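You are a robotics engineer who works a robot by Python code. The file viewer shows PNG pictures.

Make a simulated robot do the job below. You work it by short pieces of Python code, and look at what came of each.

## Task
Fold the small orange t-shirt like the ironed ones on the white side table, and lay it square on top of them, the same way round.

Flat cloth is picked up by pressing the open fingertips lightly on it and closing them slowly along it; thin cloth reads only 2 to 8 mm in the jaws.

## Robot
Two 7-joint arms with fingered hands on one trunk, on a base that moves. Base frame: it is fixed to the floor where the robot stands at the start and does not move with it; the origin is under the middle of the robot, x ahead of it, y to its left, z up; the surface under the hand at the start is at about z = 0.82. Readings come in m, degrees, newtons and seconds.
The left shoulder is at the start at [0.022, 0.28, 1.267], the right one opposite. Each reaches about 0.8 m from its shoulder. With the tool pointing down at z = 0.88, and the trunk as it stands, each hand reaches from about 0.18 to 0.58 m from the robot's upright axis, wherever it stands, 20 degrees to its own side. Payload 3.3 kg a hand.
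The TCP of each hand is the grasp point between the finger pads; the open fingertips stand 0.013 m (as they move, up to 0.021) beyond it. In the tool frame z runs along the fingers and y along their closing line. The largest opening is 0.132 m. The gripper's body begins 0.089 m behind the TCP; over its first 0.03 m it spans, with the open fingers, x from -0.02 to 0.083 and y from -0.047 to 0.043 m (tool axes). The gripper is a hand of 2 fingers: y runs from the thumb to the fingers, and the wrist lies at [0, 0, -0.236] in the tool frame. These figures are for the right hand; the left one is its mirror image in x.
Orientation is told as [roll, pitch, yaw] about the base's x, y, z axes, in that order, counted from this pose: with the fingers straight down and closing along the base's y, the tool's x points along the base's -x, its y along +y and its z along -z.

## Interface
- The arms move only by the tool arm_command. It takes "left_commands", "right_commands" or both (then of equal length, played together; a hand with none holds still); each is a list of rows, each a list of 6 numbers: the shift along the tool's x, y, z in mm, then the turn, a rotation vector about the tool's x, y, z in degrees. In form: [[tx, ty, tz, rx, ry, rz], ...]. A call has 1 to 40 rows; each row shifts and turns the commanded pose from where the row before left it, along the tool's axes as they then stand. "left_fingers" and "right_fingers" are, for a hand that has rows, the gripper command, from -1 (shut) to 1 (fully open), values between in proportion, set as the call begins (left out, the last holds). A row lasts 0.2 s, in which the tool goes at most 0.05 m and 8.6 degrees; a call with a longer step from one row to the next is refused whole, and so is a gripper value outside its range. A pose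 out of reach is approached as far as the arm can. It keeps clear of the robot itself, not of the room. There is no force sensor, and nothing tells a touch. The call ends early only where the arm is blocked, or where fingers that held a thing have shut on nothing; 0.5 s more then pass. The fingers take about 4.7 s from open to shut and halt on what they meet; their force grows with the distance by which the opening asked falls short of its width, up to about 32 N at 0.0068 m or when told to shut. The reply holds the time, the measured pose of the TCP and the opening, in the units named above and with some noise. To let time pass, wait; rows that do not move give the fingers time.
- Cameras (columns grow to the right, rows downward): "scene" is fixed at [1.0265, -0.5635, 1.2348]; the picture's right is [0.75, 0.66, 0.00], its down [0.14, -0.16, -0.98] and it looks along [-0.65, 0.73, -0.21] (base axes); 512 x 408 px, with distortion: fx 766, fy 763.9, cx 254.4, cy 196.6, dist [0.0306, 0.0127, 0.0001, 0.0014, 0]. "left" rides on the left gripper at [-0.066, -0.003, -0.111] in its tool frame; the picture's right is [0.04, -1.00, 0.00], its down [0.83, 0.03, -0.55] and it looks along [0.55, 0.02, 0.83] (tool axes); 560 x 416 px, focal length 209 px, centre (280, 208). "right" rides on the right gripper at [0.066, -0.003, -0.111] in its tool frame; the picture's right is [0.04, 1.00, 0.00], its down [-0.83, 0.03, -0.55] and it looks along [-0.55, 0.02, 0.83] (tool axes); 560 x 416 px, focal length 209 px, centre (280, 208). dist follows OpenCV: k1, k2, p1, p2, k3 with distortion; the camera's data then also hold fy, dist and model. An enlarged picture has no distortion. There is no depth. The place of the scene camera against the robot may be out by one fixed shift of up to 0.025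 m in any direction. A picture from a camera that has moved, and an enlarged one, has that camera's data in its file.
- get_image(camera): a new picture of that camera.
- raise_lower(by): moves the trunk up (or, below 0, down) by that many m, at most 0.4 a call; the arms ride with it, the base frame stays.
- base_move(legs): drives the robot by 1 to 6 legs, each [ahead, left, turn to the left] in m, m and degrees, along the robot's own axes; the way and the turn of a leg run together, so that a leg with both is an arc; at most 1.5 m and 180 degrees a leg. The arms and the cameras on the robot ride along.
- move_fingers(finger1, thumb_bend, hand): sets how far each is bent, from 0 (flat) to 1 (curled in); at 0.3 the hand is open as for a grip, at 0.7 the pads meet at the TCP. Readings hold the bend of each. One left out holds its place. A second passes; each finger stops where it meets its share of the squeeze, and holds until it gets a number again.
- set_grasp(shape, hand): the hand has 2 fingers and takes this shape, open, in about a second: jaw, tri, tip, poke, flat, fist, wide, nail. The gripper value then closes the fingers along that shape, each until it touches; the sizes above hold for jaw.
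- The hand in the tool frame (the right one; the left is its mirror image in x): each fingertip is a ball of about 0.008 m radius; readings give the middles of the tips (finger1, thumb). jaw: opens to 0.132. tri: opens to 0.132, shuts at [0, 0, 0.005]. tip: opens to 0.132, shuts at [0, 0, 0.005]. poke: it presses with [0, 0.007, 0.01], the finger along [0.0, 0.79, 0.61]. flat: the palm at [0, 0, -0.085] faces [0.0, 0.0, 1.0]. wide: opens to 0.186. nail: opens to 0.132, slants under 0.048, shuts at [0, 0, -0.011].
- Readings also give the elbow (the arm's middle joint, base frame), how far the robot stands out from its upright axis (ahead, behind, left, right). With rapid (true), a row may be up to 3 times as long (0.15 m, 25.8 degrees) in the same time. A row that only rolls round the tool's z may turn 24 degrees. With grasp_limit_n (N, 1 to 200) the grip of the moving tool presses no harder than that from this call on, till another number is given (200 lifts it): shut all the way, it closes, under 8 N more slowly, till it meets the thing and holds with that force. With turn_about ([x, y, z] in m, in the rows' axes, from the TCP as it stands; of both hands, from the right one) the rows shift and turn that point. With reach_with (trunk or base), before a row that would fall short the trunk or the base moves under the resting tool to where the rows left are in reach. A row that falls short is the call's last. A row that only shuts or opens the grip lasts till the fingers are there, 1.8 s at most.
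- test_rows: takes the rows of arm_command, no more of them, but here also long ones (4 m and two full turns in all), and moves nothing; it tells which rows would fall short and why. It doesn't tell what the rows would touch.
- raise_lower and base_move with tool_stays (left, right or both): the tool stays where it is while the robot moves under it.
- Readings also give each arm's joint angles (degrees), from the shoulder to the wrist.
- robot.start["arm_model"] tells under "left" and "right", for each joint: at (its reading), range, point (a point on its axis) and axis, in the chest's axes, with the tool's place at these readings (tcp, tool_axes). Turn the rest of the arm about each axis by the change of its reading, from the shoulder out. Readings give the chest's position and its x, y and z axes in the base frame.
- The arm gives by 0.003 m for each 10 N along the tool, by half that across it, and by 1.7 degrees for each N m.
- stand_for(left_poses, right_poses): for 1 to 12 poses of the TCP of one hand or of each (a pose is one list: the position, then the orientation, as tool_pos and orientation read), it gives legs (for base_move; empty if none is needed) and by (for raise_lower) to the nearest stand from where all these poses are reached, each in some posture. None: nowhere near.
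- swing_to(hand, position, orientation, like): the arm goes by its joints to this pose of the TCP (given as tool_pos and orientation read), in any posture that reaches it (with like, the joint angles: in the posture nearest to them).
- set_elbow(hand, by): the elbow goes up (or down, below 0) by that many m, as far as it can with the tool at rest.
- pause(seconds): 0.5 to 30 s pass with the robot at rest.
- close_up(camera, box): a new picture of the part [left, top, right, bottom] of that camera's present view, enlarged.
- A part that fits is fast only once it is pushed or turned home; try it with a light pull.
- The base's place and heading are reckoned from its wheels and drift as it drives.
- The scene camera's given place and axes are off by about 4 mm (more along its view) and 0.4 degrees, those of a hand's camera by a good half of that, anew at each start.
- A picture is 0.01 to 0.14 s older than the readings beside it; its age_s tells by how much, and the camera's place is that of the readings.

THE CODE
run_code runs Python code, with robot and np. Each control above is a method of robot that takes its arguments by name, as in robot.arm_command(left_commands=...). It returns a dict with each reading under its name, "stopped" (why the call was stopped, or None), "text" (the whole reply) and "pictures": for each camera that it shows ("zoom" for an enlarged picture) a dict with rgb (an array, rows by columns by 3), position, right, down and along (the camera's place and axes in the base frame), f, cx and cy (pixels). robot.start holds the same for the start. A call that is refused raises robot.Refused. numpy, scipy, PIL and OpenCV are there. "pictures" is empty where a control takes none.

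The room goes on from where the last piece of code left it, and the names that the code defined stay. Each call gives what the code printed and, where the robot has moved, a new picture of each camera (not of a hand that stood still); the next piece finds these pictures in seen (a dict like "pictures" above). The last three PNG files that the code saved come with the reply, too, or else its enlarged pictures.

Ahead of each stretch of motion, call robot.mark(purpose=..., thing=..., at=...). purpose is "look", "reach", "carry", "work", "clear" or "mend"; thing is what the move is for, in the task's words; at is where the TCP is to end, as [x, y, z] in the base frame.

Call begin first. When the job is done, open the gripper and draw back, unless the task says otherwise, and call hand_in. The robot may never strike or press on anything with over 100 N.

Request:
begin()

```text
The code runs in /workdir/runs/start0.
time_s: 0.0
left_tool_pos: [0.2977, 0.3597, 1.1192]
left_orientation: [-0.1, 0.0, 0.0]
left_gripper_width: 0.1319
left_shape: jaw
left_bend: [0.3, 0.3]
left_fingertips: [[0.0005, 0.0739, 0.0043], [-0.0004, -0.0753, 0.0048]]
left_joint angles: [-19.1, 134.7, 33.7, 126.5, -66.7, 35.7, -114.8]
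left_elbow: [0.117, 0.4759, 1.462]
right_tool_pos: [0.2835, 0.0156, 1.0666]
right_orientation: [-0.1, 0.1, 0.0]
right_gripper_width: 0.1319
right_shape: jaw
right_bend: [0.3, 0.3]
right_fingertips: [[0.0002, 0.0741, 0.0052], [0.0002, -0.0736, 0.0054]]
right_joint angles: [122.3, -11.7, -98.5, 96.6, -70.8, 28.9, 110.9]
right_elbow: [0.262, -0.194, 1.41]
trunk travel left (down, up): [-0.548, 0.213]
robot x, y, heading: [-0.0015, -0.0025, 0.0]
stands out: [0.39, 0.28, 0.55, 0.34]
chest position: [0.006, 0.0025, 1.2662]
chest axes: [[0.9999, 0.0, -0.0138], [0.0, 1.0, -0.0019], [0.0138, 0.0019, 0.9999]]
at 0 s; pictures: scene, right, left
```

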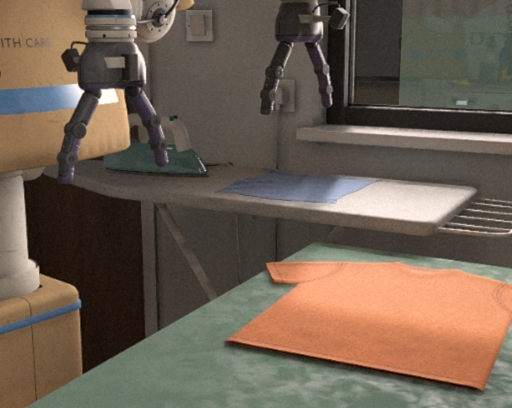

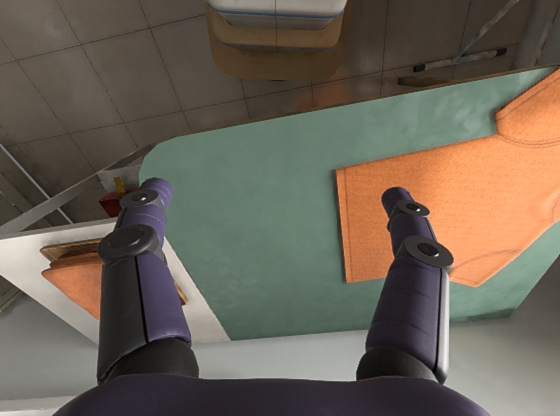

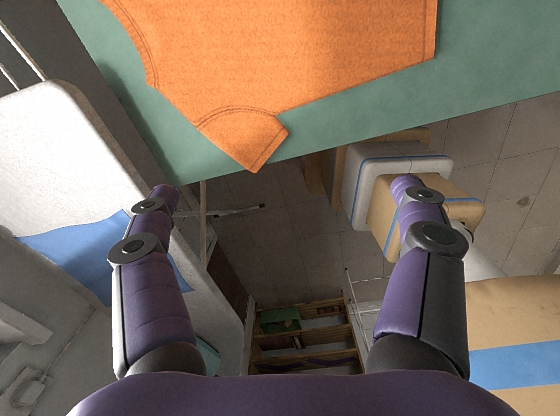

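```python
import json
from PIL import Image
for k,v in robot.start.items():
    if k not in('pictures',): print(k, str(v)[:1500])
for c,p in robot.start['pictures'].items():
    print(c,{k:(v if k!='rgb' else v.shape) for k,v in p.items()})
    Image.fromarray(p['rgb']).resize((p['rgb'].shape[1]*2,p['rgb'].shape[0]*2),Image.LANCZOS).save(f'{c}0.png')
```

```text
stopped None
text time_s: 0.0
left_tool_pos: [0.2977, 0.3597, 1.1192]
left_orientation: [-0.1, 0.0, 0.0]
left_gripper_width: 0.1319
left_shape: jaw
left_bend: [0.3, 0.3]
left_fingertips: [[0.0005, 0.0739, 0.0043], [-0.0004, -0.0753, 0.0048]]
left_joint angles: [-19.1, 134.7, 33.7, 126.5, -66.7, 35.7, -114.8]
left_elbow: [0.117, 0.4759, 1.462]
right_tool_pos: [0.2835, 0.0156, 1.0666]
right_orientation: [-0.1, 0.1, 0.0]
right_gripper_width: 0.1319
right_shape: jaw
right_bend: [0.3, 0.3]
right_fingertips: [[0.0002, 0.0741, 0.0052], [0.0002, -0.0736, 0.0054]]
right_joint angles: [122.3, -11.7, -98.5, 96.6, -70.8, 28.9, 110.9]
right_elbow: [0.262, -0.194, 1.41]
trunk travel left (down, up): [-0.548, 0.213]
robot x, y, heading: [-0.0015, -0.0025, 0.0]
stands out: [0.39, 0.28, 0.55, 0.34]
chest position: [0.006, 0.0025, 1.2662]
chest axes: [[0.9999, 0.0, -0.0138], [0.0, 1.0, -0.0019], [0.0138, 0.0019, 0.9999]]
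time_s 0.0
left_tool_pos [0.2977, 0.3597, 1.1192]
left_orientation [-0.1, 0.0, 0.0]
left_gripper_width 0.1319
left_shape jaw
left_bend [0.3, 0.3]
left_fingertips [[0.0005, 0.0739, 0.0043], [-0.0004, -0.0753, 0.0048]]
left_joint angles [-19.1, 134.7, 33.7, 126.5, -66.7, 35.7, -114.8]
left_elbow [0.117, 0.4759, 1.462]
right_tool_pos [0.2835, 0.0156, 1.0666]
right_orientation [-0.1, 0.1, 0.0]
right_gripper_width 0.1319
right_shape jaw
right_bend [0.3, 0.3]
right_fingertips [[0.0002, 0.0741, 0.0052], [0.0002, -0.0736, 0.0054]]
right_joint angles [122.3, -11.7, -98.5, 96.6, -70.8, 28.9, 110.9]
right_elbow [0.262, -0.194, 1.41]
trunk travel left (down, up) [-0.548, 0.213]
robot x, y, heading [-0.0015, -0.0025, 0.0]
stands out [0.39, 0.28, 0.55, 0.34]
chest position [0.006, 0.0025, 1.2662]
chest axes [[0.9999, 0.0, -0.0138], [0.0, 1.0, -0.0019], [0.0138, 0.0019, 0.9999]]
arm_model {'left': {'at': [-19.09, 134.67, 33.7, 126.46, -66.66, 35.74, -114.77], 'range': [[-66.0, 170.0], [-23.0, 147.0], [-147.0, 147.0], [2.0, 144.0], [-84.0, 84.0], [-115.0, 115.0], [-172.0, 172.0]], 'point': [[0.0163, 0.2117, 0.0013], [0.0163, 0.2778, 0.0015], [0.0362, 0.3398, 0.0597], [0.1086, 0.4734, 0.1984], [0.248, 0.3373, 0.1533], [0.2865, 0.3548, 0.0965], [0.2874, 0.3549, 0.0415]], 'axis': [[0.0, -1.0, -0.0019], [0.946, 0.0007, -0.3243], [-0.228, -0.7098, -0.6665], [0.3331, 0.5863, -0.7384], [-0.7271, -0.3389, -0.5971], [-0.4193, 0.9078, -0.0047], [-0.0166, -0.0025, 0.9999]], 'slides': [False, False, False, False, False, False, False], 'tcp': [0.2904, 0.3554, -0.1398], 'tool_axes': [[-0.9999, -0.0004, -0.0166], [-0.0004, 1.0, 0.0025], [0.0166, 0.0025, -0.9999]]}, 'right': {'at': [122.29, -11.73, -98.47, 96.57, -70.78, 28.88, 110.92], 'range': [[-66.0, 170.0], [-23.0, 147.0], [-147.0, 147.0], [2.0, 144.0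], [-84.0, 84.0], [-115.0, 115.0], [-172.0, 172.0]], 'point': [[0.0163, -0.2166, 0.0005], [0.0163, -0.2827, 0.0004], [0.0885, -0.265, 0.0463], [0.2543, -0.1963, 0.147], [0.2407, -0.0015, 0.1038], [0.2735, 0.0109, 0.0423], [0.2744, 0.011, -0.0126]], 'axis': [[0.0, -1.0, -0.0019], [0.5366, 0.0016, -0.8438], [0.8262, 0.2023, 0.5258], [-0.556, 0.1425, 0.8188], [0.8104, 0.3119, 0.496], [-0.3574, 0.9339, -0.0032], [0.0151, 0.0023, -0.9999]], 'slides': [False, False, False, False, False, False, False], 'tcp': [0.2771, 0.0114, -0.194], 'tool_axes': [[-0.9999, -0.0004, -0.0151], [-0.0
scene {'position': array([ 1.0265, -0.5635,  1.2348]), 'right': array([0.7511, 0.6602, 0.    ]), 'down': array([ 0.1385, -0.1576, -0.9777]), 'along': array([-0.6455,  0.7344, -0.2098]), 'f': 766.0, 'cx': 254.4, 'cy': 196.6, 'fy': 763.9, 'dist': array([0.0306, 0.0127, 0.0001, 0.0014, 0.    ]), 'model': 'radial', 'age_s': 0.027, 'rgb': (408, 512, 3)}
right {'position': array([0.2171, 0.0133, 1.1784]), 'right': array([-0.0423,  0.9991, -0.0014]), 'down': array([0.8337, 0.0361, 0.5509]), 'along': array([ 0.5505,  0.0221, -0.8346]), 'f': 208.6, 'cx': 280.0, 'cy': 208.0, 'age_s': 0.035, 'rgb': (416, 560, 3)}
left {'position': array([0.3641, 0.3569, 1.2306]), 'right': array([-0.0392, -0.9993,  0.0014]), 'down': array([-0.8322,  0.0333,  0.5534]), 'along': array([-0.5531,  0.0205, -0.8328]), 'f': 208.6, 'cx': 280.0, 'cy': 208.0, 'age_s': 0.043, 'rgb': (416, 560, 3)}
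at 0 s; pictures: scene0.png, right0.png, left0.png
```

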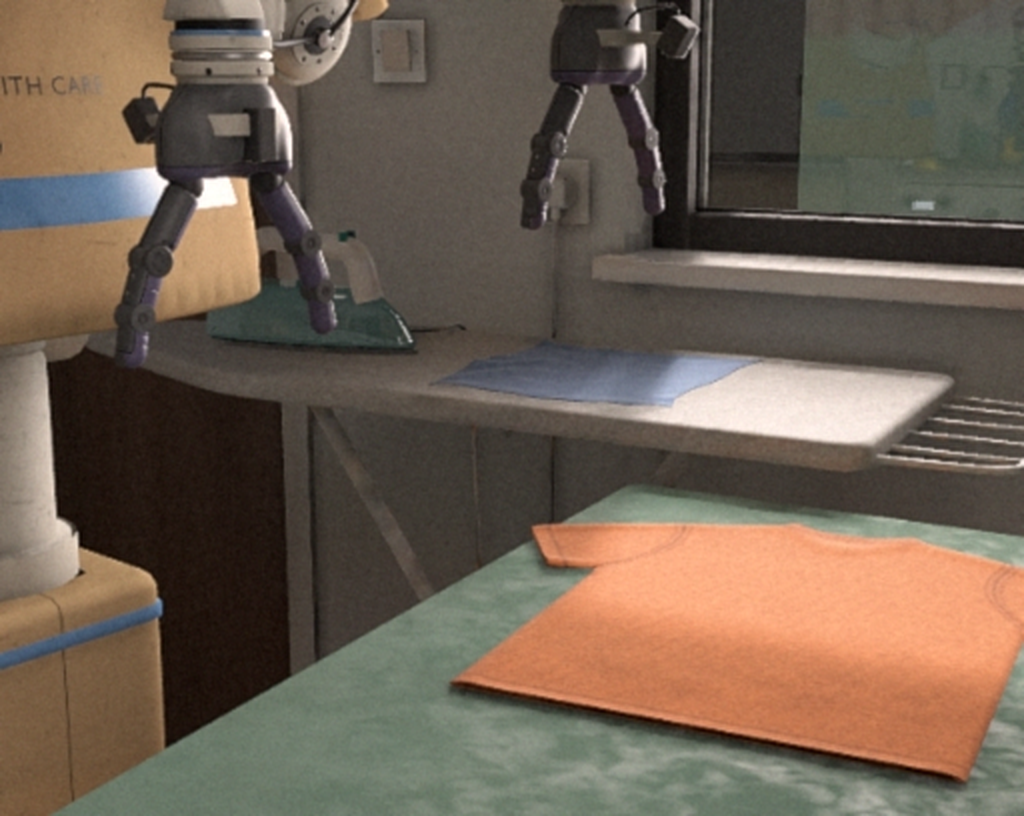

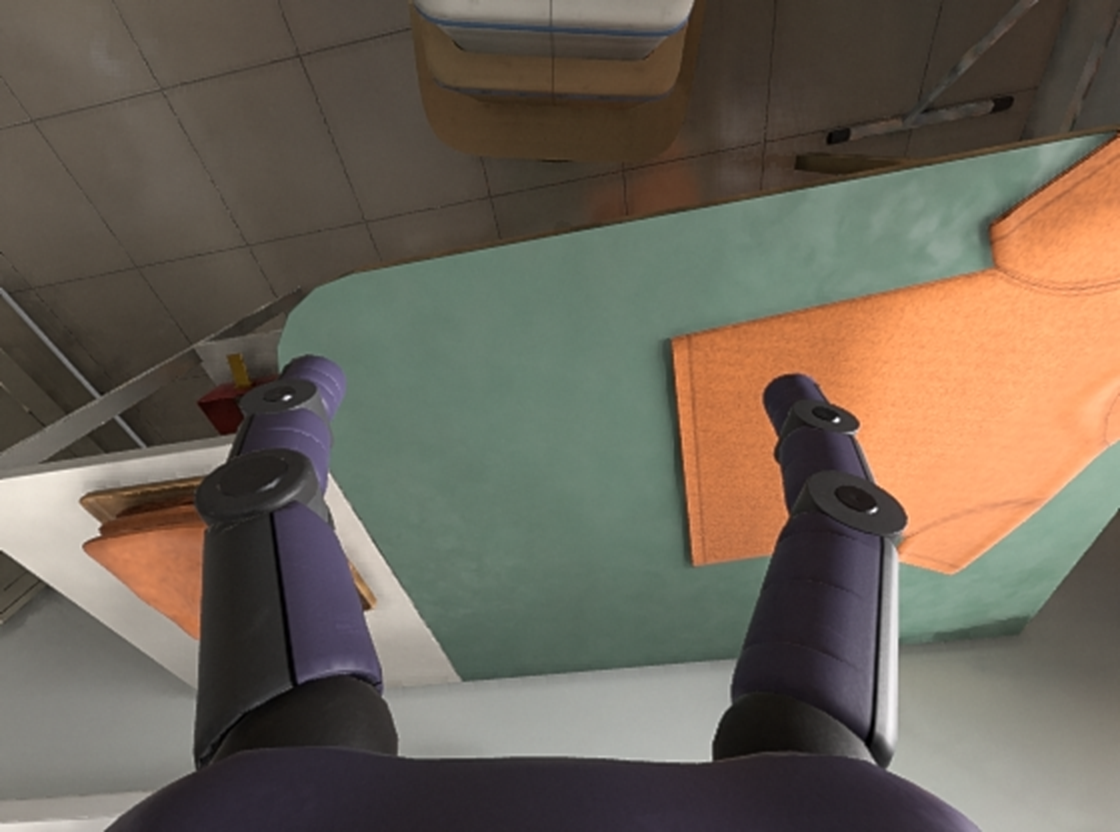

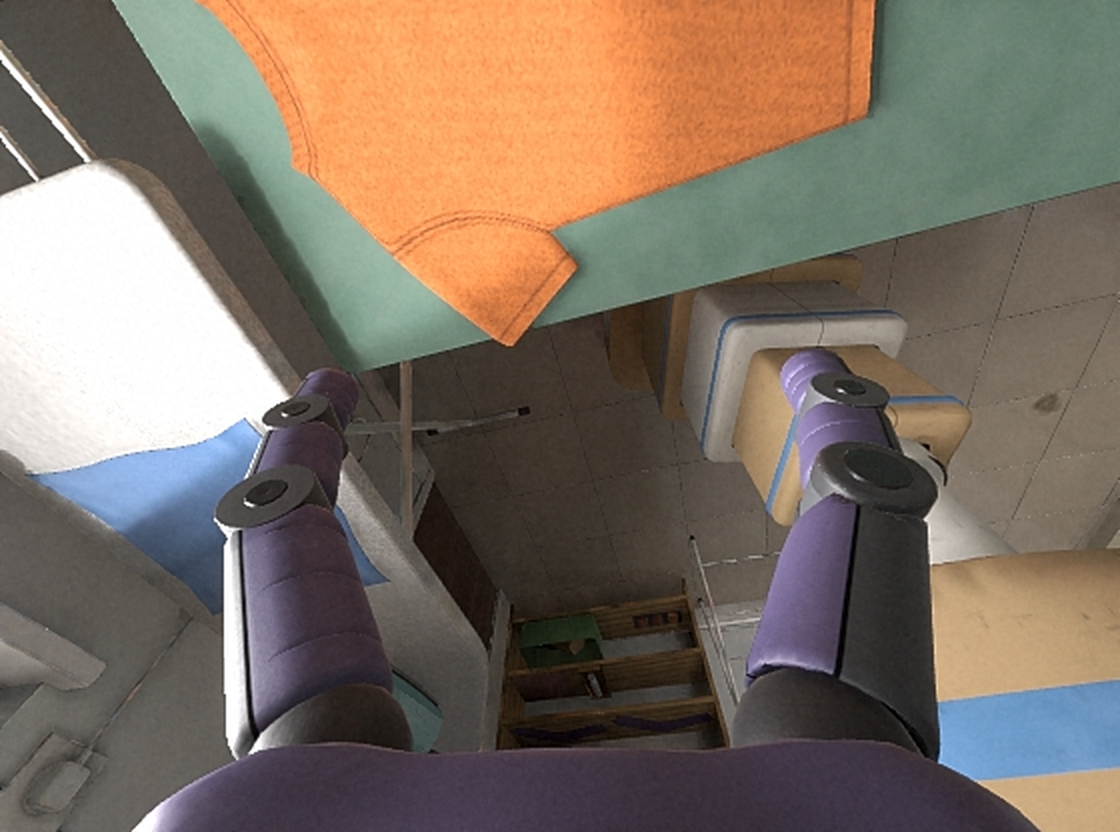

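```python
import cv2
from scipy.spatial.transform import Rotation as Rot
def proj(p,P):
    P=np.asarray(P,float); d=P-p['position']
    x=d@p['right']; y=d@p['down']; z=d@p['along']
    x=x/z; y=y/z
    if 'dist' in p and p.get('dist') is not None:
        k1,k2,p1,p2,k3=p['dist']; r2=x*x+y*y; s=1+k1*r2+k2*r2*r2+k3*r2**3
        x,y=x*s+2*p1*x*y+p2*(r2+2*x*x), y*s+p1*(r2+2*y*y)+2*p2*x*y
    u=p['f']*x+p['cx']; v=p.get('fy',p['f'])*y+p['cy']
    return np.stack([np.where(z>0,u,-1e4),np.where(z>0,v,-1e4)],-1)
def ray(p,u,v):
    x=(u-p['cx'])/p['f']; y=(v-p['cy'])/p.get('fy',p['f'])
    if p.get('dist') is not None:
        x,y=cv2.undistortPoints(np.array([[[x,y]]],float),np.eye(3),np.array(p['dist'],float))[0,0]
    d=p['along']+x*p['right']+y*p['down']; return d/np.linalg.norm(d)
def onz(p,u,v,z):
    d=ray(p,u,v); return p['position']+d*(z-p['position'][2])/d[2]
def tri(obs):
    A=np.zeros((3,3));b=np.zeros(3)
    for p,u,v in obs:
        d=ray(p,u,v);M=np.eye(3)-np.outer(d,d);A+=M;b+=M@p['position']
    X=np.linalg.solve(A,b)
    return X,[np.linalg.norm(np.cross(X-p['position'],ray(p,u,v))) for p,u,v in obs]
def ortho(p,z,xr,yr,res=0.001,grid=0.05,name=None):
    xs=np.arange(xr[1],xr[0],-res); ys=np.arange(yr[1],yr[0],-res)
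    X,Y=np.meshgrid(xs,ys,indexing='ij')
    uv=proj(p,np.stack([X,Y,np.full_like(X,z)],-1)).astype(np.float32)
    im=cv2.remap(np.ascontiguousarray(p['rgb']),uv[...,0],uv[...,1],cv2.INTER_CUBIC)
    if grid:
        ov=im.copy()
        for x in np.arange(np.ceil(xr[0]/grid)*grid,xr[1],grid):
            r=int(round((xr[1]-x)/res)); cv2.line(ov,(0,r),(im.shape[1],r),(255,255,255),1)
        for y in np.arange(np.ceil(yr[0]/grid)*grid,yr[1],grid):
            c=int(round((yr[1]-y)/res)); cv2.line(ov,(c,0),(c,im.shape[0]),(255,255,255),1)
        im=cv2.addWeighted(im,0.75,ov,0.25,0)
        for x in np.arange(np.ceil(xr[0]/grid)*grid,xr[1],grid):
            r=int(round((xr[1]-x)/res)); cv2.putText(im,f'{x:.2f}',(0,r),0,0.4,(255,255,0),1)
        for y in np.arange(np.ceil(yr[0]/grid)*grid,yr[1],grid):
            c=int(round((yr[1]-y)/res)); cv2.putText(im,f'{y:.2f}',(c-14,12),0,0.35,(255,255,0),1)
    if name: Image.fromarray(im).save(name)
    return im
S0=robot.start['pictures']
ortho(S0['right'],0.82,(0.1,1.0),(-0.8,0.7),0.00125,name='a.png')
ortho(S0['left'],0.82,(0.1,1.0),(-0.2,0.8),0.001,name='b.png')
ortho(S0['scene'],0.82,(0.1,1.0),(-0.2,0.8),0.001,name='c.png')
```

```text
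at 0 s; pictures: a.png, b.png, c.png
```

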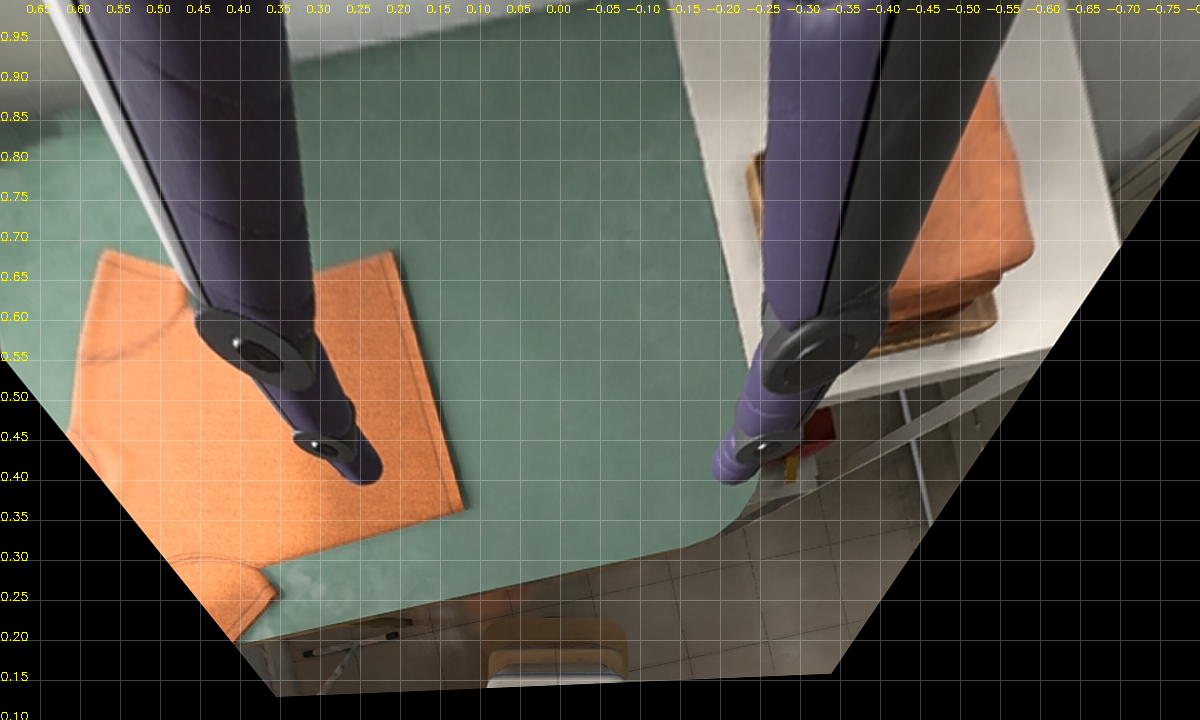

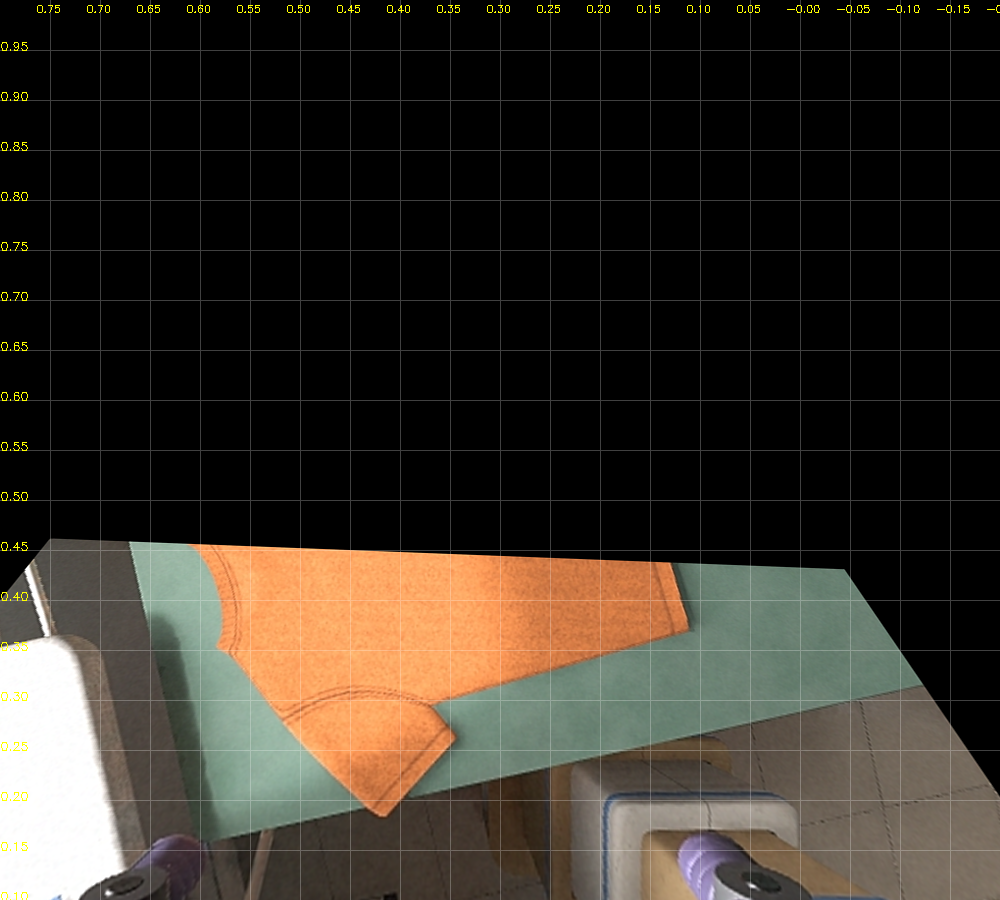

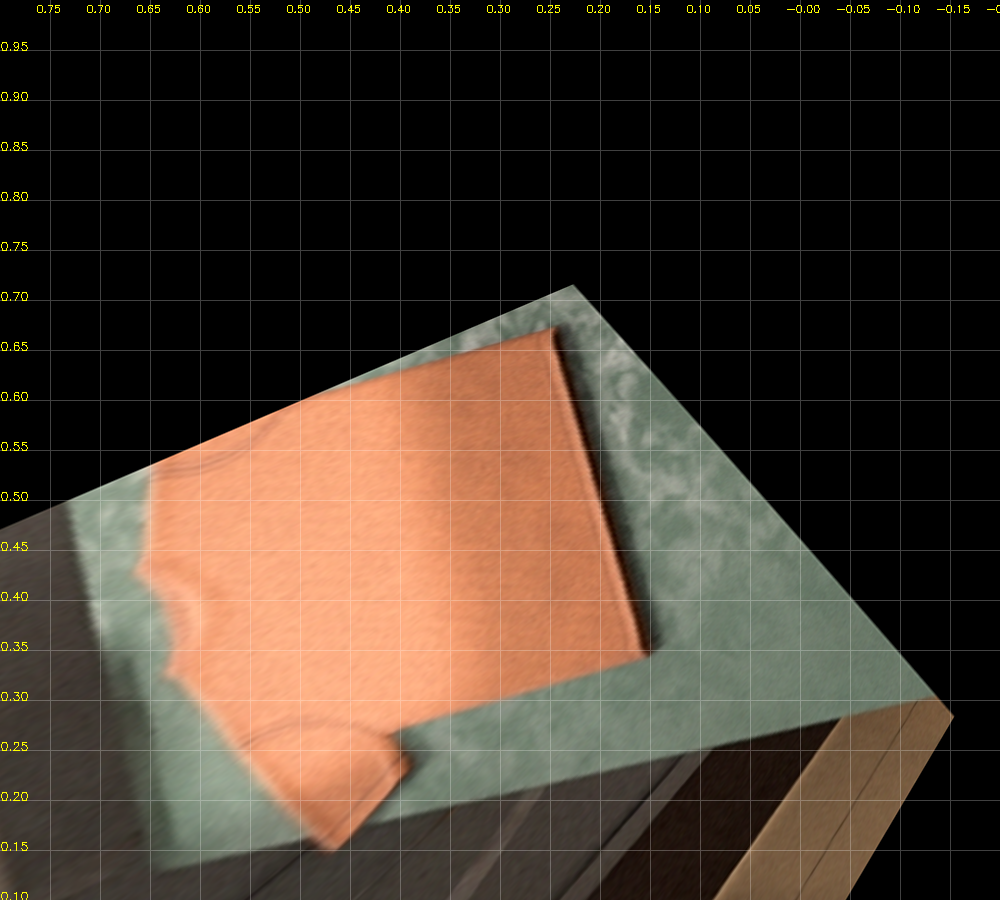

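```python
r=robot.close_up(camera='right',box=[0,200,240,380]); Image.fromarray(r['pictures']['zoom']['rgb']).save('a.png'); print(r['pictures']['zoom']['rgb'].shape)
r=robot.close_up(camera='scene',box=[330,220,512,340]); Image.fromarray(r['pictures']['zoom']['rgb']).save('b.png')
r=robot.close_up(camera='left',box=[60,0,320,190]); Image.fromarray(r['pictures']['zoom']['rgb']).save('c.png')
print(r['text'])
```

```text
(416, 560, 3)
2.15 times; it has an f, cx and cy of its own
at 0 s; pictures: a.png, b.png, c.png
```

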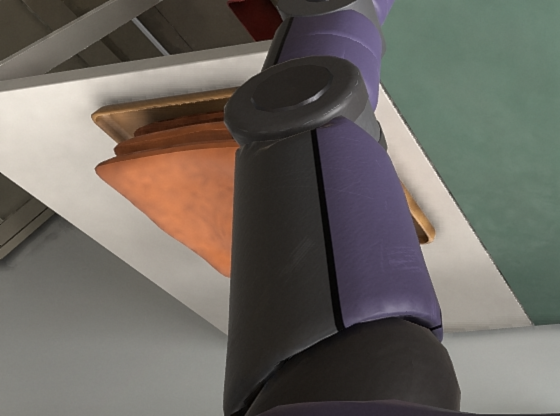

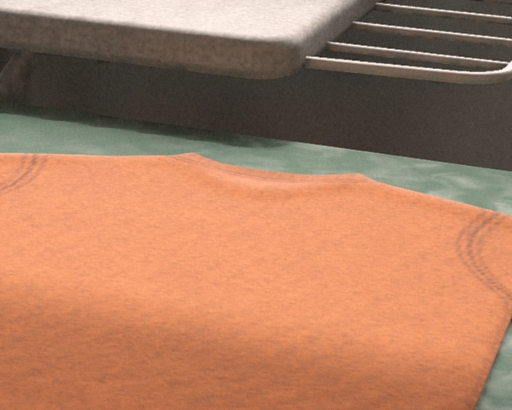

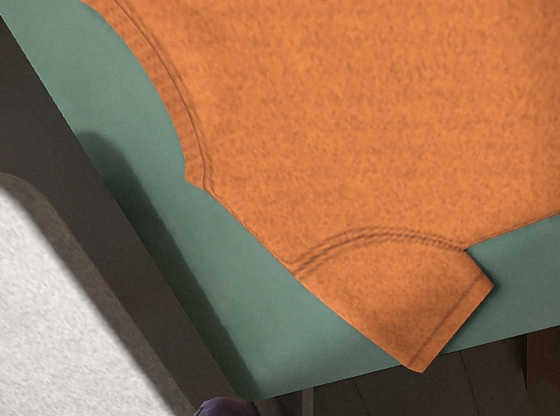

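```python
from scipy.spatial.transform import Slerp
R0=np.diag([-1.,1,-1])
def RR(o): return Rot.from_euler('xyz',o,degrees=True).as_matrix()@R0
def OO(R): return Rot.from_matrix(R@R0.T).as_euler('xyz',degrees=True)
state={'last':robot.start}
cmd={h:(np.array(robot.start[h+'_tool_pos']),RR(robot.start[h+'_orientation'])) for h in('left','right')}
def rows_from(p0,Rr0,poses):
    rows=[];p,R=p0,Rr0
    for q,Q in poses:
        t=R.T@(np.asarray(q)-p)*1000; w=Rot.from_matrix(R.T@Q).as_rotvec(degrees=True)
        rows.append([float(x) for x in np.r_[t,w]]); p,R=np.asarray(q),Q
    return rows
def line(a,b,n=None,v=0.04,w=7.5,ease=True):
    (p0,Q0),(p1,Q1)=a,b
    p0=np.asarray(p0,float);p1=np.asarray(p1,float)
    ang=np.degrees(Rot.from_matrix(Q0.T@Q1).magnitude())
    if n is None:
        n=max(np.linalg.norm(p1-p0)/v,ang/w)
        n=int(np.ceil(n*(1.25 if ease else 1)))+ (1 if ease else 0); n=max(n,1)
    sl=Slerp([0,1],Rot.from_matrix([Q0,Q1]))
    s=np.arange(1,n+1)/n
    if ease:
        a_=0.2; vm=1/(1-a_)
        s=np.where(s<a_,vm*s*s/(2*a_),np.where(s>1-a_,1-vm*(1-s)**2/(2*a_),vm*(s-a_/2)))
    return [(p0+(p1-p0)*k,sl(min(max(k,0),1)).as_matrix()) for k in s]
def show(r):
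    for k in ['time_s','stopped','left_tool_pos','left_orientation','left_gripper_width','right_tool_pos','right_orientation','right_gripper_width','left_joint angles','right_joint angles','robot x, y, heading','chest position']:
        if k in r: print(k,r[k])
def go(left=None,right=None,lf=None,rf=None,test=False,quiet=False,**kw):
    a={}
    if left and right:
        n=max(len(left),len(right)); left=left+[left[-1]]*(n-len(left)); right=right+[right[-1]]*(n-len(right))
    if left: a['left_commands']=rows_from(*cmd['left'],left)
    if right: a['right_commands']=rows_from(*cmd['right'],right)
    if test:
        r=robot.test_rows(**a); print(r['text']); return r
    if lf is not None: a['left_fingers']=lf
    if rf is not None: a['right_fingers']=rf
    r=robot.arm_command(**a,**kw); state['last']=r
    for h,ps in(('left',left),('right',right)):
        if ps:
            cmd[h]=(np.asarray(ps[-1][0],float),ps[-1][1])
            e=np.array(r[h+'_tool_pos'])-cmd[h][0]
            if not quiet: print(h,'pos',r[h+'_tool_pos'],'ori',r[h+'_orientation'],'w',r[h+'_gripper_width'],'err mm',np.round(e*1000,1))
    if r['stopped']: print('STOPPED',r['stopped'],'\n',r['text'])
    return r
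def sync(r,hands=('left','right')):
    state['last']=r
    for h in hands: cmd[h]=(np.array(r[h+'_tool_pos']),RR(r[h+'_orientation']))
tgt=(np.array([0.53,-0.33,1.12]),RR([0,-10,0]))
go(right=line(cmd['right'],tgt),test=True)
for L,Rr in [([[0.66,0.55,0.83,0,0,15]],[[0.66,0.22,0.83,0,0,15]]),([[0.62,0.55,0.83,0,-25,15]],[[0.66,0.22,0.83,0,-25,15]])]:
    print(robot.stand_for(left_poses=L,right_poses=Rr)['text'])
```

```text
every row is in reach
right fingertips at the last pose, as now bent (base frame): [[0.53, -0.257, 1.116], [0.53, -0.405, 1.116]]
legs: None
by: None
legs: [[0.15, 0.225, 0.0]]
by: -0.2
at 0 s; pictures: scene
```

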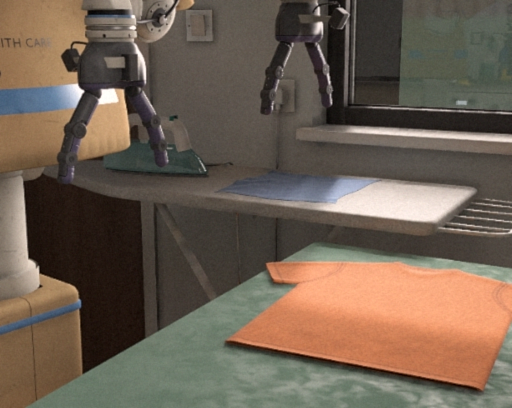

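```python
tgt=(np.array([0.53,-0.34,1.12]),RR([0,-5,5]))
go(right=line(cmd['right'],tgt),test=True)
robot.mark(purpose='look',thing='the ironed t-shirts on the white side table',at=list(tgt[0]))
r=go(right=line(cmd['right'],tgt)); show(r)
V1=robot.get_image(camera='right')['pictures']['right']
```

```text
every row is in reach
right fingertips at the last pose, as now bent (base frame): [[0.523, -0.267, 1.116], [0.536, -0.415, 1.116]]
right pos [0.5291, -0.3405, 1.1204] ori [0.1, -5.2, 5.0] w 0.1319 err mm [-0.9 -0.5  0.4]
time_s 4.1
stopped None
left_tool_pos [0.2976, 0.3589, 1.1193]
left_orientation [-0.1, 0.1, 0.0]
left_gripper_width 0.1319
right_tool_pos [0.5291, -0.3405, 1.1204]
right_orientation [0.1, -5.2, 5.0]
right_gripper_width 0.1319
left_joint angles [-18.8, 134.4, 33.5, 126.5, -66.8, 35.9, -115.0]
right_joint angles [124.9, 14.5, -146.3, 52.6, -67.1, 51.1, 29.5]
robot x, y, heading [-0.0015, -0.0025, 0.0]
chest position [0.0068, 0.0006, 1.2655]
at 4 s; pictures: scene, right
```

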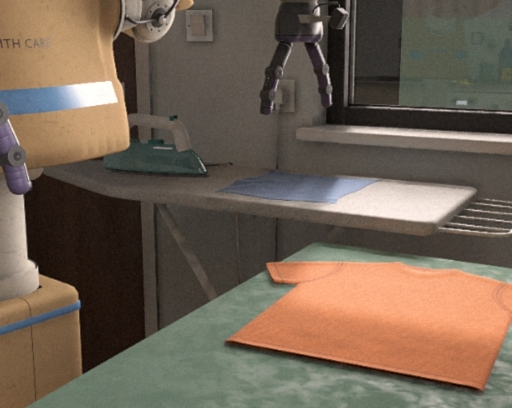

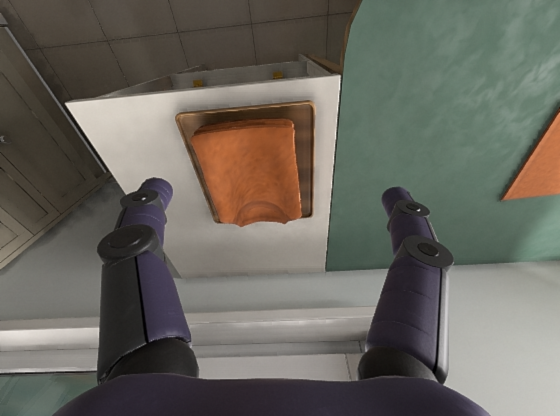

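```python
Z1=robot.close_up(camera='right',box=[160,90,340,236])['pictures']['zoom']; Image.fromarray(Z1['rgb']).resize((Z1['rgb'].shape[1]*2,Z1['rgb'].shape[0]*2),Image.LANCZOS).save('a.png')
Z2=robot.close_up(camera='right',box=[180,100,310,160])['pictures']['zoom']; Image.fromarray(Z2['rgb']).resize((Z2['rgb'].shape[1]*2,Z2['rgb'].shape[0]*2),Image.LANCZOS).save('b.png')
Z3=robot.close_up(camera='right',box=[205,170,310,235])['pictures']['zoom']; Image.fromarray(Z3['rgb']).resize((Z3['rgb'].shape[1]*2,Z3['rgb'].shape[0]*2),Image.LANCZOS).save('c.png')
print(Z1['rgb'].shape,Z2['rgb'].shape,Z3['rgb'].shape)
```

```text
(416, 560, 3) (416, 560, 3) (416, 560, 3)
at 4 s; pictures: a.png, b.png, c.png
```

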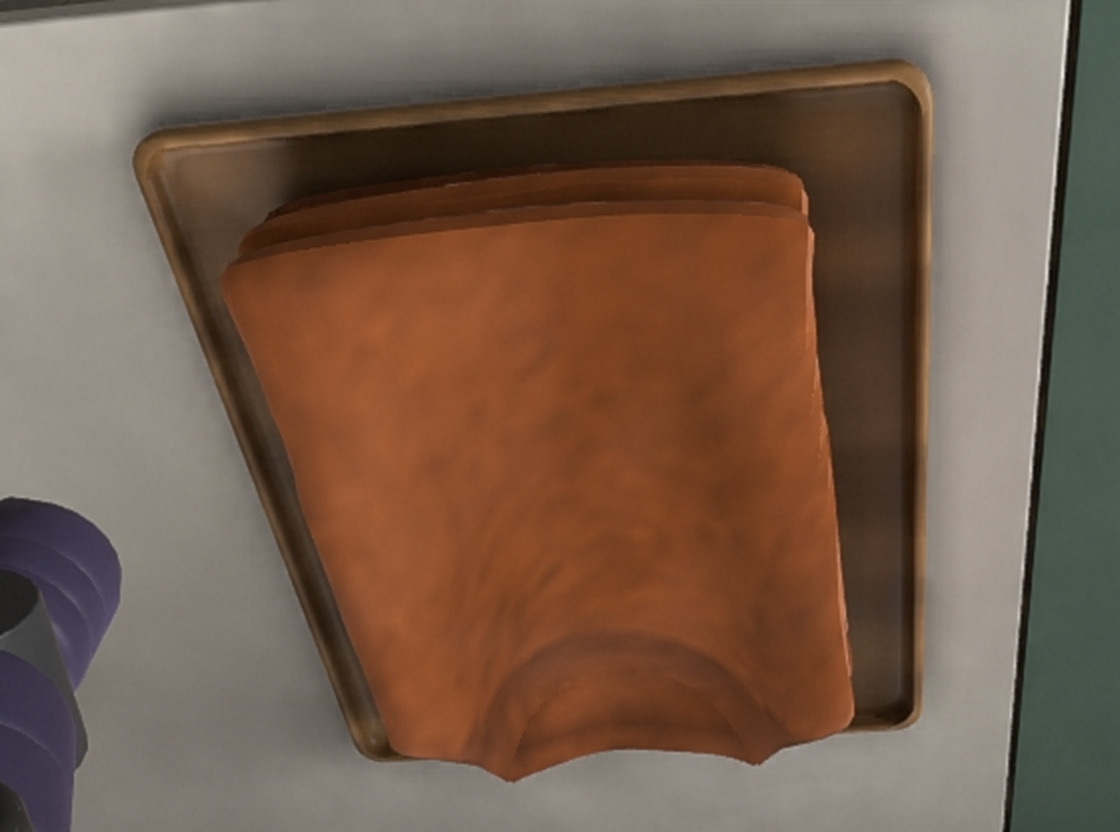

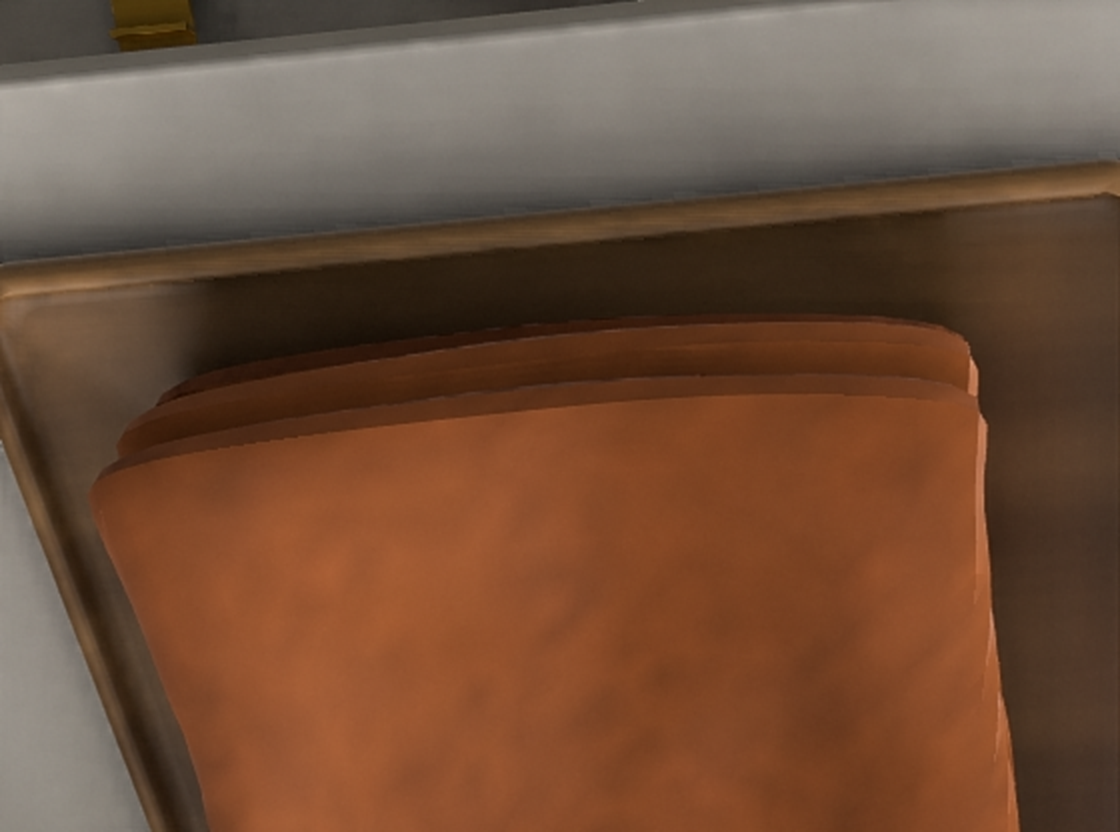

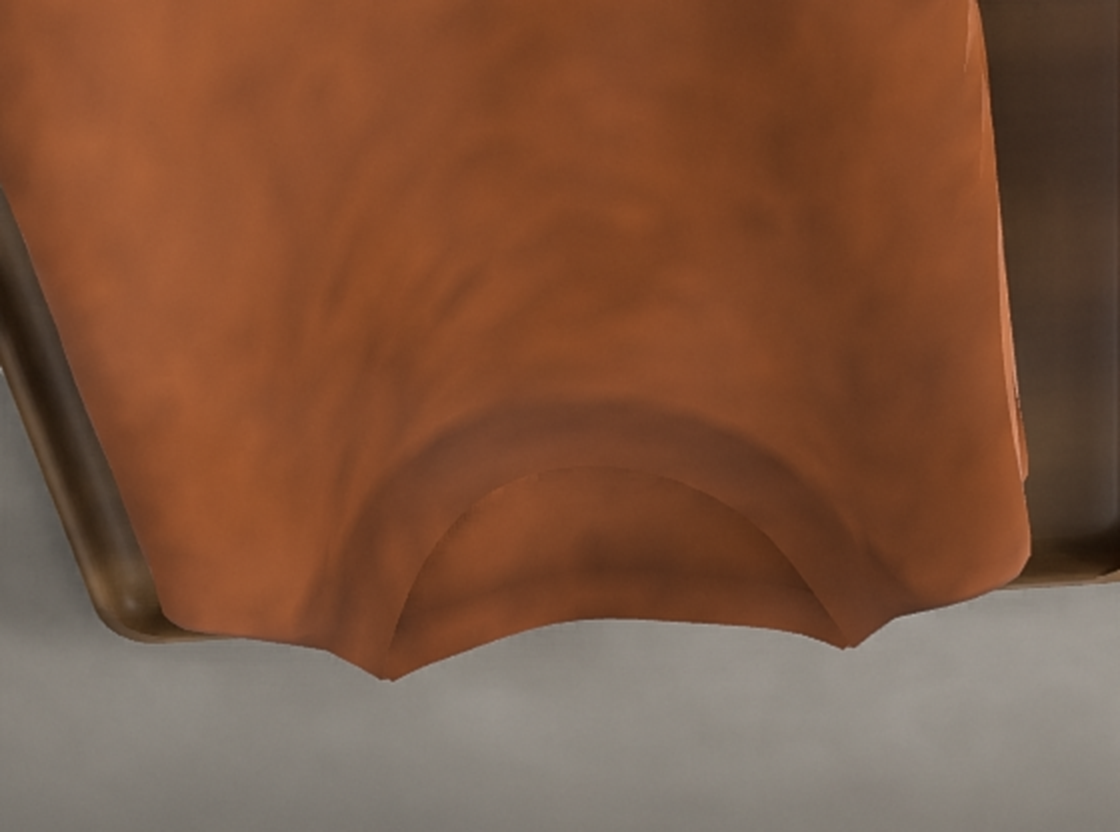

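```python
p0=S0['right']
def zz(u,v): return (-1.15+u/2.311,200+v/2.311)
print('shirt corner',tri([(p0,*zz(96,168)),(Z1,222/2,280/2)]))
print('tray nr',tri([(p0,*zz(92,116)),(Z1,136/2,150/2)]))
print('tray fl',tri([(p0,*zz(433,241)),(Z1,915/2,724/2)]))
print('white table near-right corner',tri([(p0,-2,241),(V1,65,102)]))
print('white far-left', tri([(p0,232,341),(V1,326,271)]))
print('hem far corner', tri([(p0,346,282.5),(V1,502,199)]))
print('hem near corner', tri([(p0,336,169.5),(S0['left'],434.5,57.5)]))
print('near armpit', tri([(p0,497,134),(S0['left'],276,115)]))
ortho(Z1,0.87,(0.5,0.95),(-0.62,-0.15),0.0005,name='a.png')
ortho(V1,0.82,(0.2,1.15),(-0.8,0.4),0.001,name='b.png')
```

```text
shirt corner (array([ 0.59829086, -0.4811295 ,  0.88451185]), [np.float64(0.0005190822407207551), np.float64(0.0005190822407207372)])
tray nr (array([ 0.5806662 , -0.52005263,  0.83680158]), [np.float64(6.955045606847447e-05), np.float64(6.955045606828281e-05)])
tray fl (array([ 0.7792269 , -0.22797582,  0.83761139]), [np.float64(0.0006565133415637488), np.float64(0.0006565133415637799)])
white table near-right corner (array([ 0.62157951, -0.75375082,  0.75965667]), [np.float64(0.022364556777443617), np.float64(0.022364556777443978)])
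white far-left (array([ 1.02059725, -0.1234891 ,  0.82118852]), [np.float64(0.0017192047318675026), np.float64(0.0017192047318674315)])
hem far corner (array([0.67434167, 0.20553703, 0.82851101]), [np.float64(0.00026859506404400735), np.float64(0.000268595064043715)])
hem near corner (array([0.36556389, 0.11735673, 0.82958408]), [np.float64(0.005037733311064747), np.float64(0.005037733311064737)])
near armpit (array([0.29246097, 0.36762243, 0.82776422]), [np.float64(0.004179271862083912), np.float64(0.00417927186208385)])
at 4 s; pictures: a.png, b.png
```

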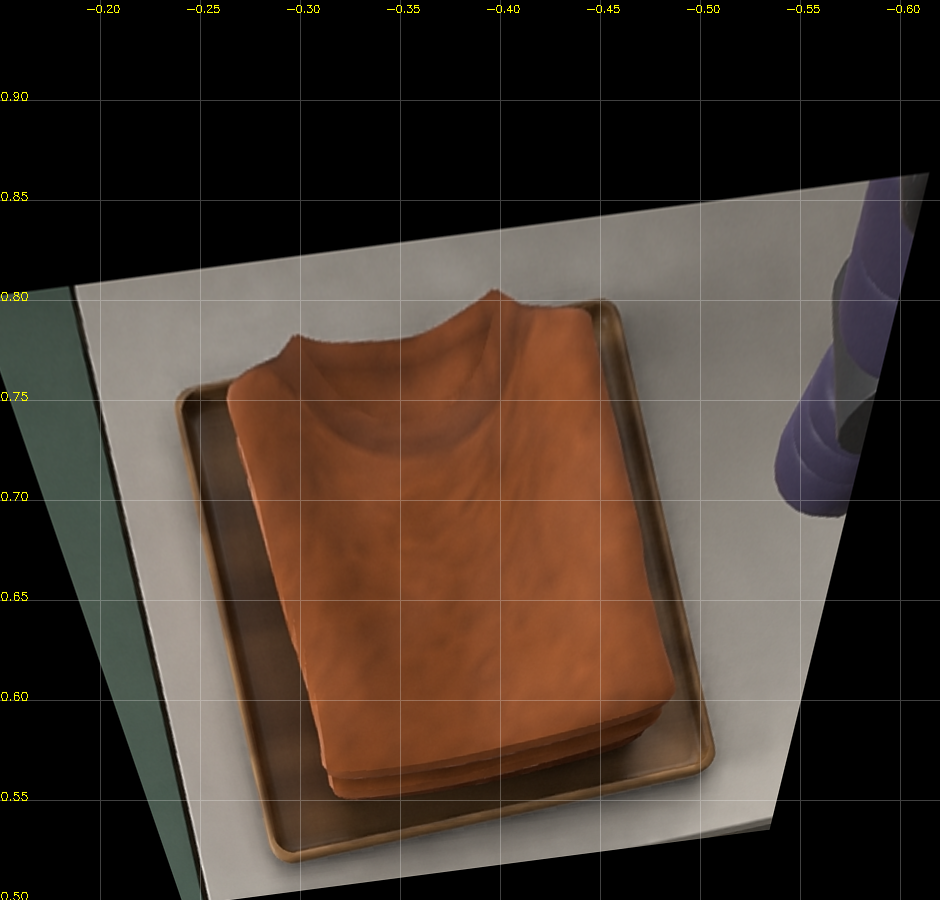

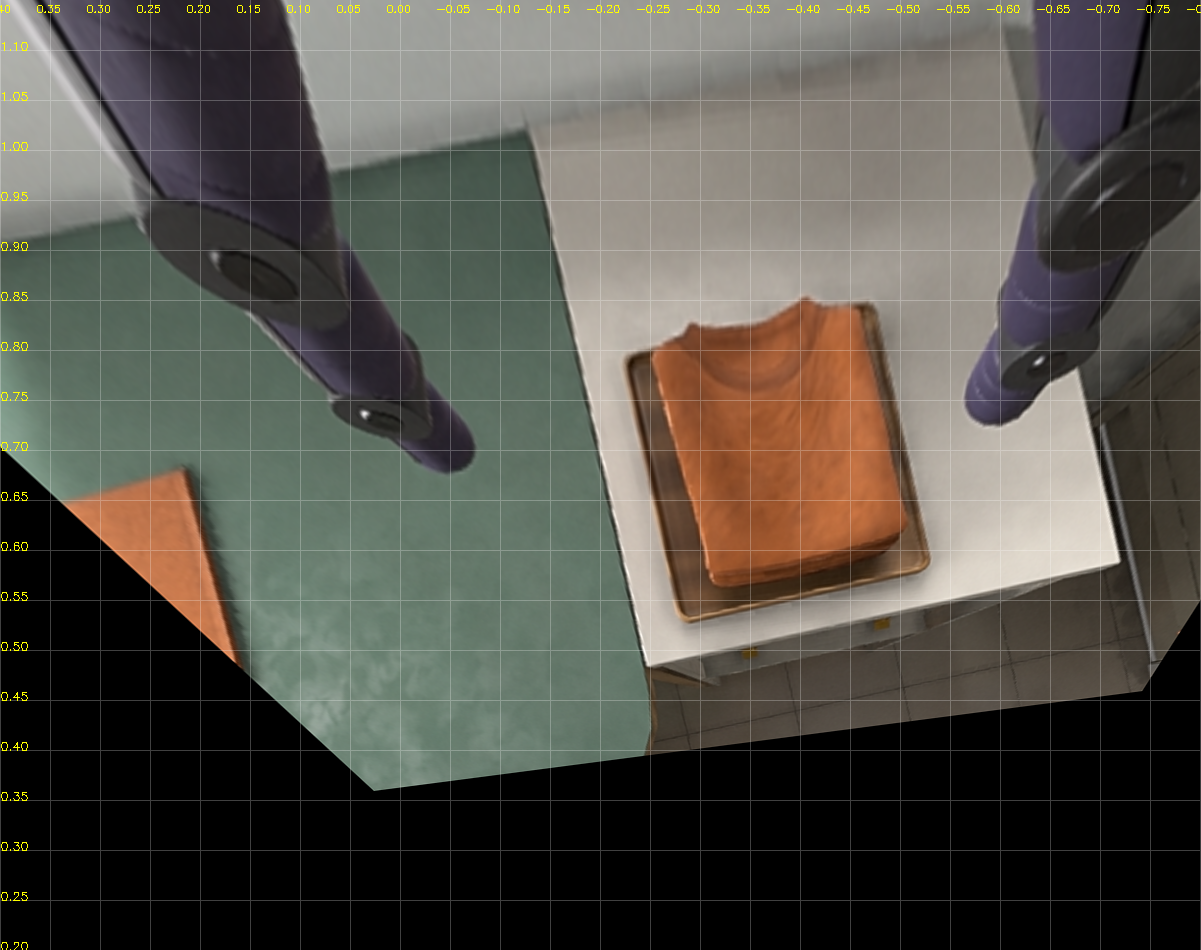

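```python
r=robot.close_up(camera='scene',box=[215,315,300,365]); Image.fromarray(r['pictures']['zoom']['rgb']).resize((1024,816),Image.LANCZOS).save('a.png')
r=robot.close_up(camera='left',box=[170,100,500,345]); ZL=r['pictures']['zoom']; Image.fromarray(ZL['rgb']).resize((1120,832),Image.LANCZOS).save('b.png')
r=robot.close_up(camera='scene',box=[255,245,340,300]); Image.fromarray(r['pictures']['zoom']['rgb']).resize((1024,816),Image.LANCZOS).save('c.png')
sc=S0['scene'];pl=S0['left']
print('board corner',tri([(sc,432,226),(pl,65,83)]))
print('blue corner',tri([(sc,337,202),(pl,122,210)]))
print('blue corner2',tri([(sc,381,180),(pl,15,238)]))
print('blue corner3',tri([(sc,219,191),(pl,194,291)]))
for z in (0.0,0.2,0.3): print(z,onz(p0,280,80,z),onz(p0,210,50,z),onz(p0,345,55,z))
print('upper box corner',tri([(sc,78,287),(pl,376,175)]))
print('leg foot',onz(p0,399,80,0),'ironing foot',onz(p0,415,68,0),onz(pl,264,206,0))
```

```text
board corner (array([0.36550553, 0.67026605, 0.88392412]), [np.float64(0.00765165126467286), np.float64(0.007651651264673186)])
blue corner (array([0.15745749, 0.66818504, 0.9021268 ]), [np.float64(0.00499448420589587), np.float64(0.00499448420589578)])
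blue corner2 (array([0.09400448, 0.93107922, 0.89945645]), [np.float64(0.005910603155336754), np.float64(0.005910603155336704)])
blue corner3 (array([-0.09585307,  0.59513816,  0.90298166]), [np.float64(0.002568501384143421), np.float64(0.0025685013841434327)])
0.0 [0.25622074 0.01324826 0.        ] [ 0.15422007 -0.30734841  0.        ] [0.14656594 0.3052065  0.        ]
0.2 [0.24958111 0.01325704 0.2       ] [ 0.16489216 -0.25292743  0.2       ] [0.1585371  0.25566365 0.2       ]
0.3 [0.24626129 0.01326143 0.3       ] [ 0.1702282  -0.22571694  0.3       ] [0.16452268 0.23089222 0.3       ]
upper box corner (array([0.1263654 , 0.1200156 , 0.82801948]), [np.float64(0.05128142707985265), np.float64(0.0512814270798525)])
leg foot [2.31961224e-01 5.85614338e-01 2.22044605e-16] ironing foot [0.1815051  0.64341047 0.        ] [-0.43179051  0.49905666  0.        ]
at 4 s; pictures: a.png, b.png, c.png
```

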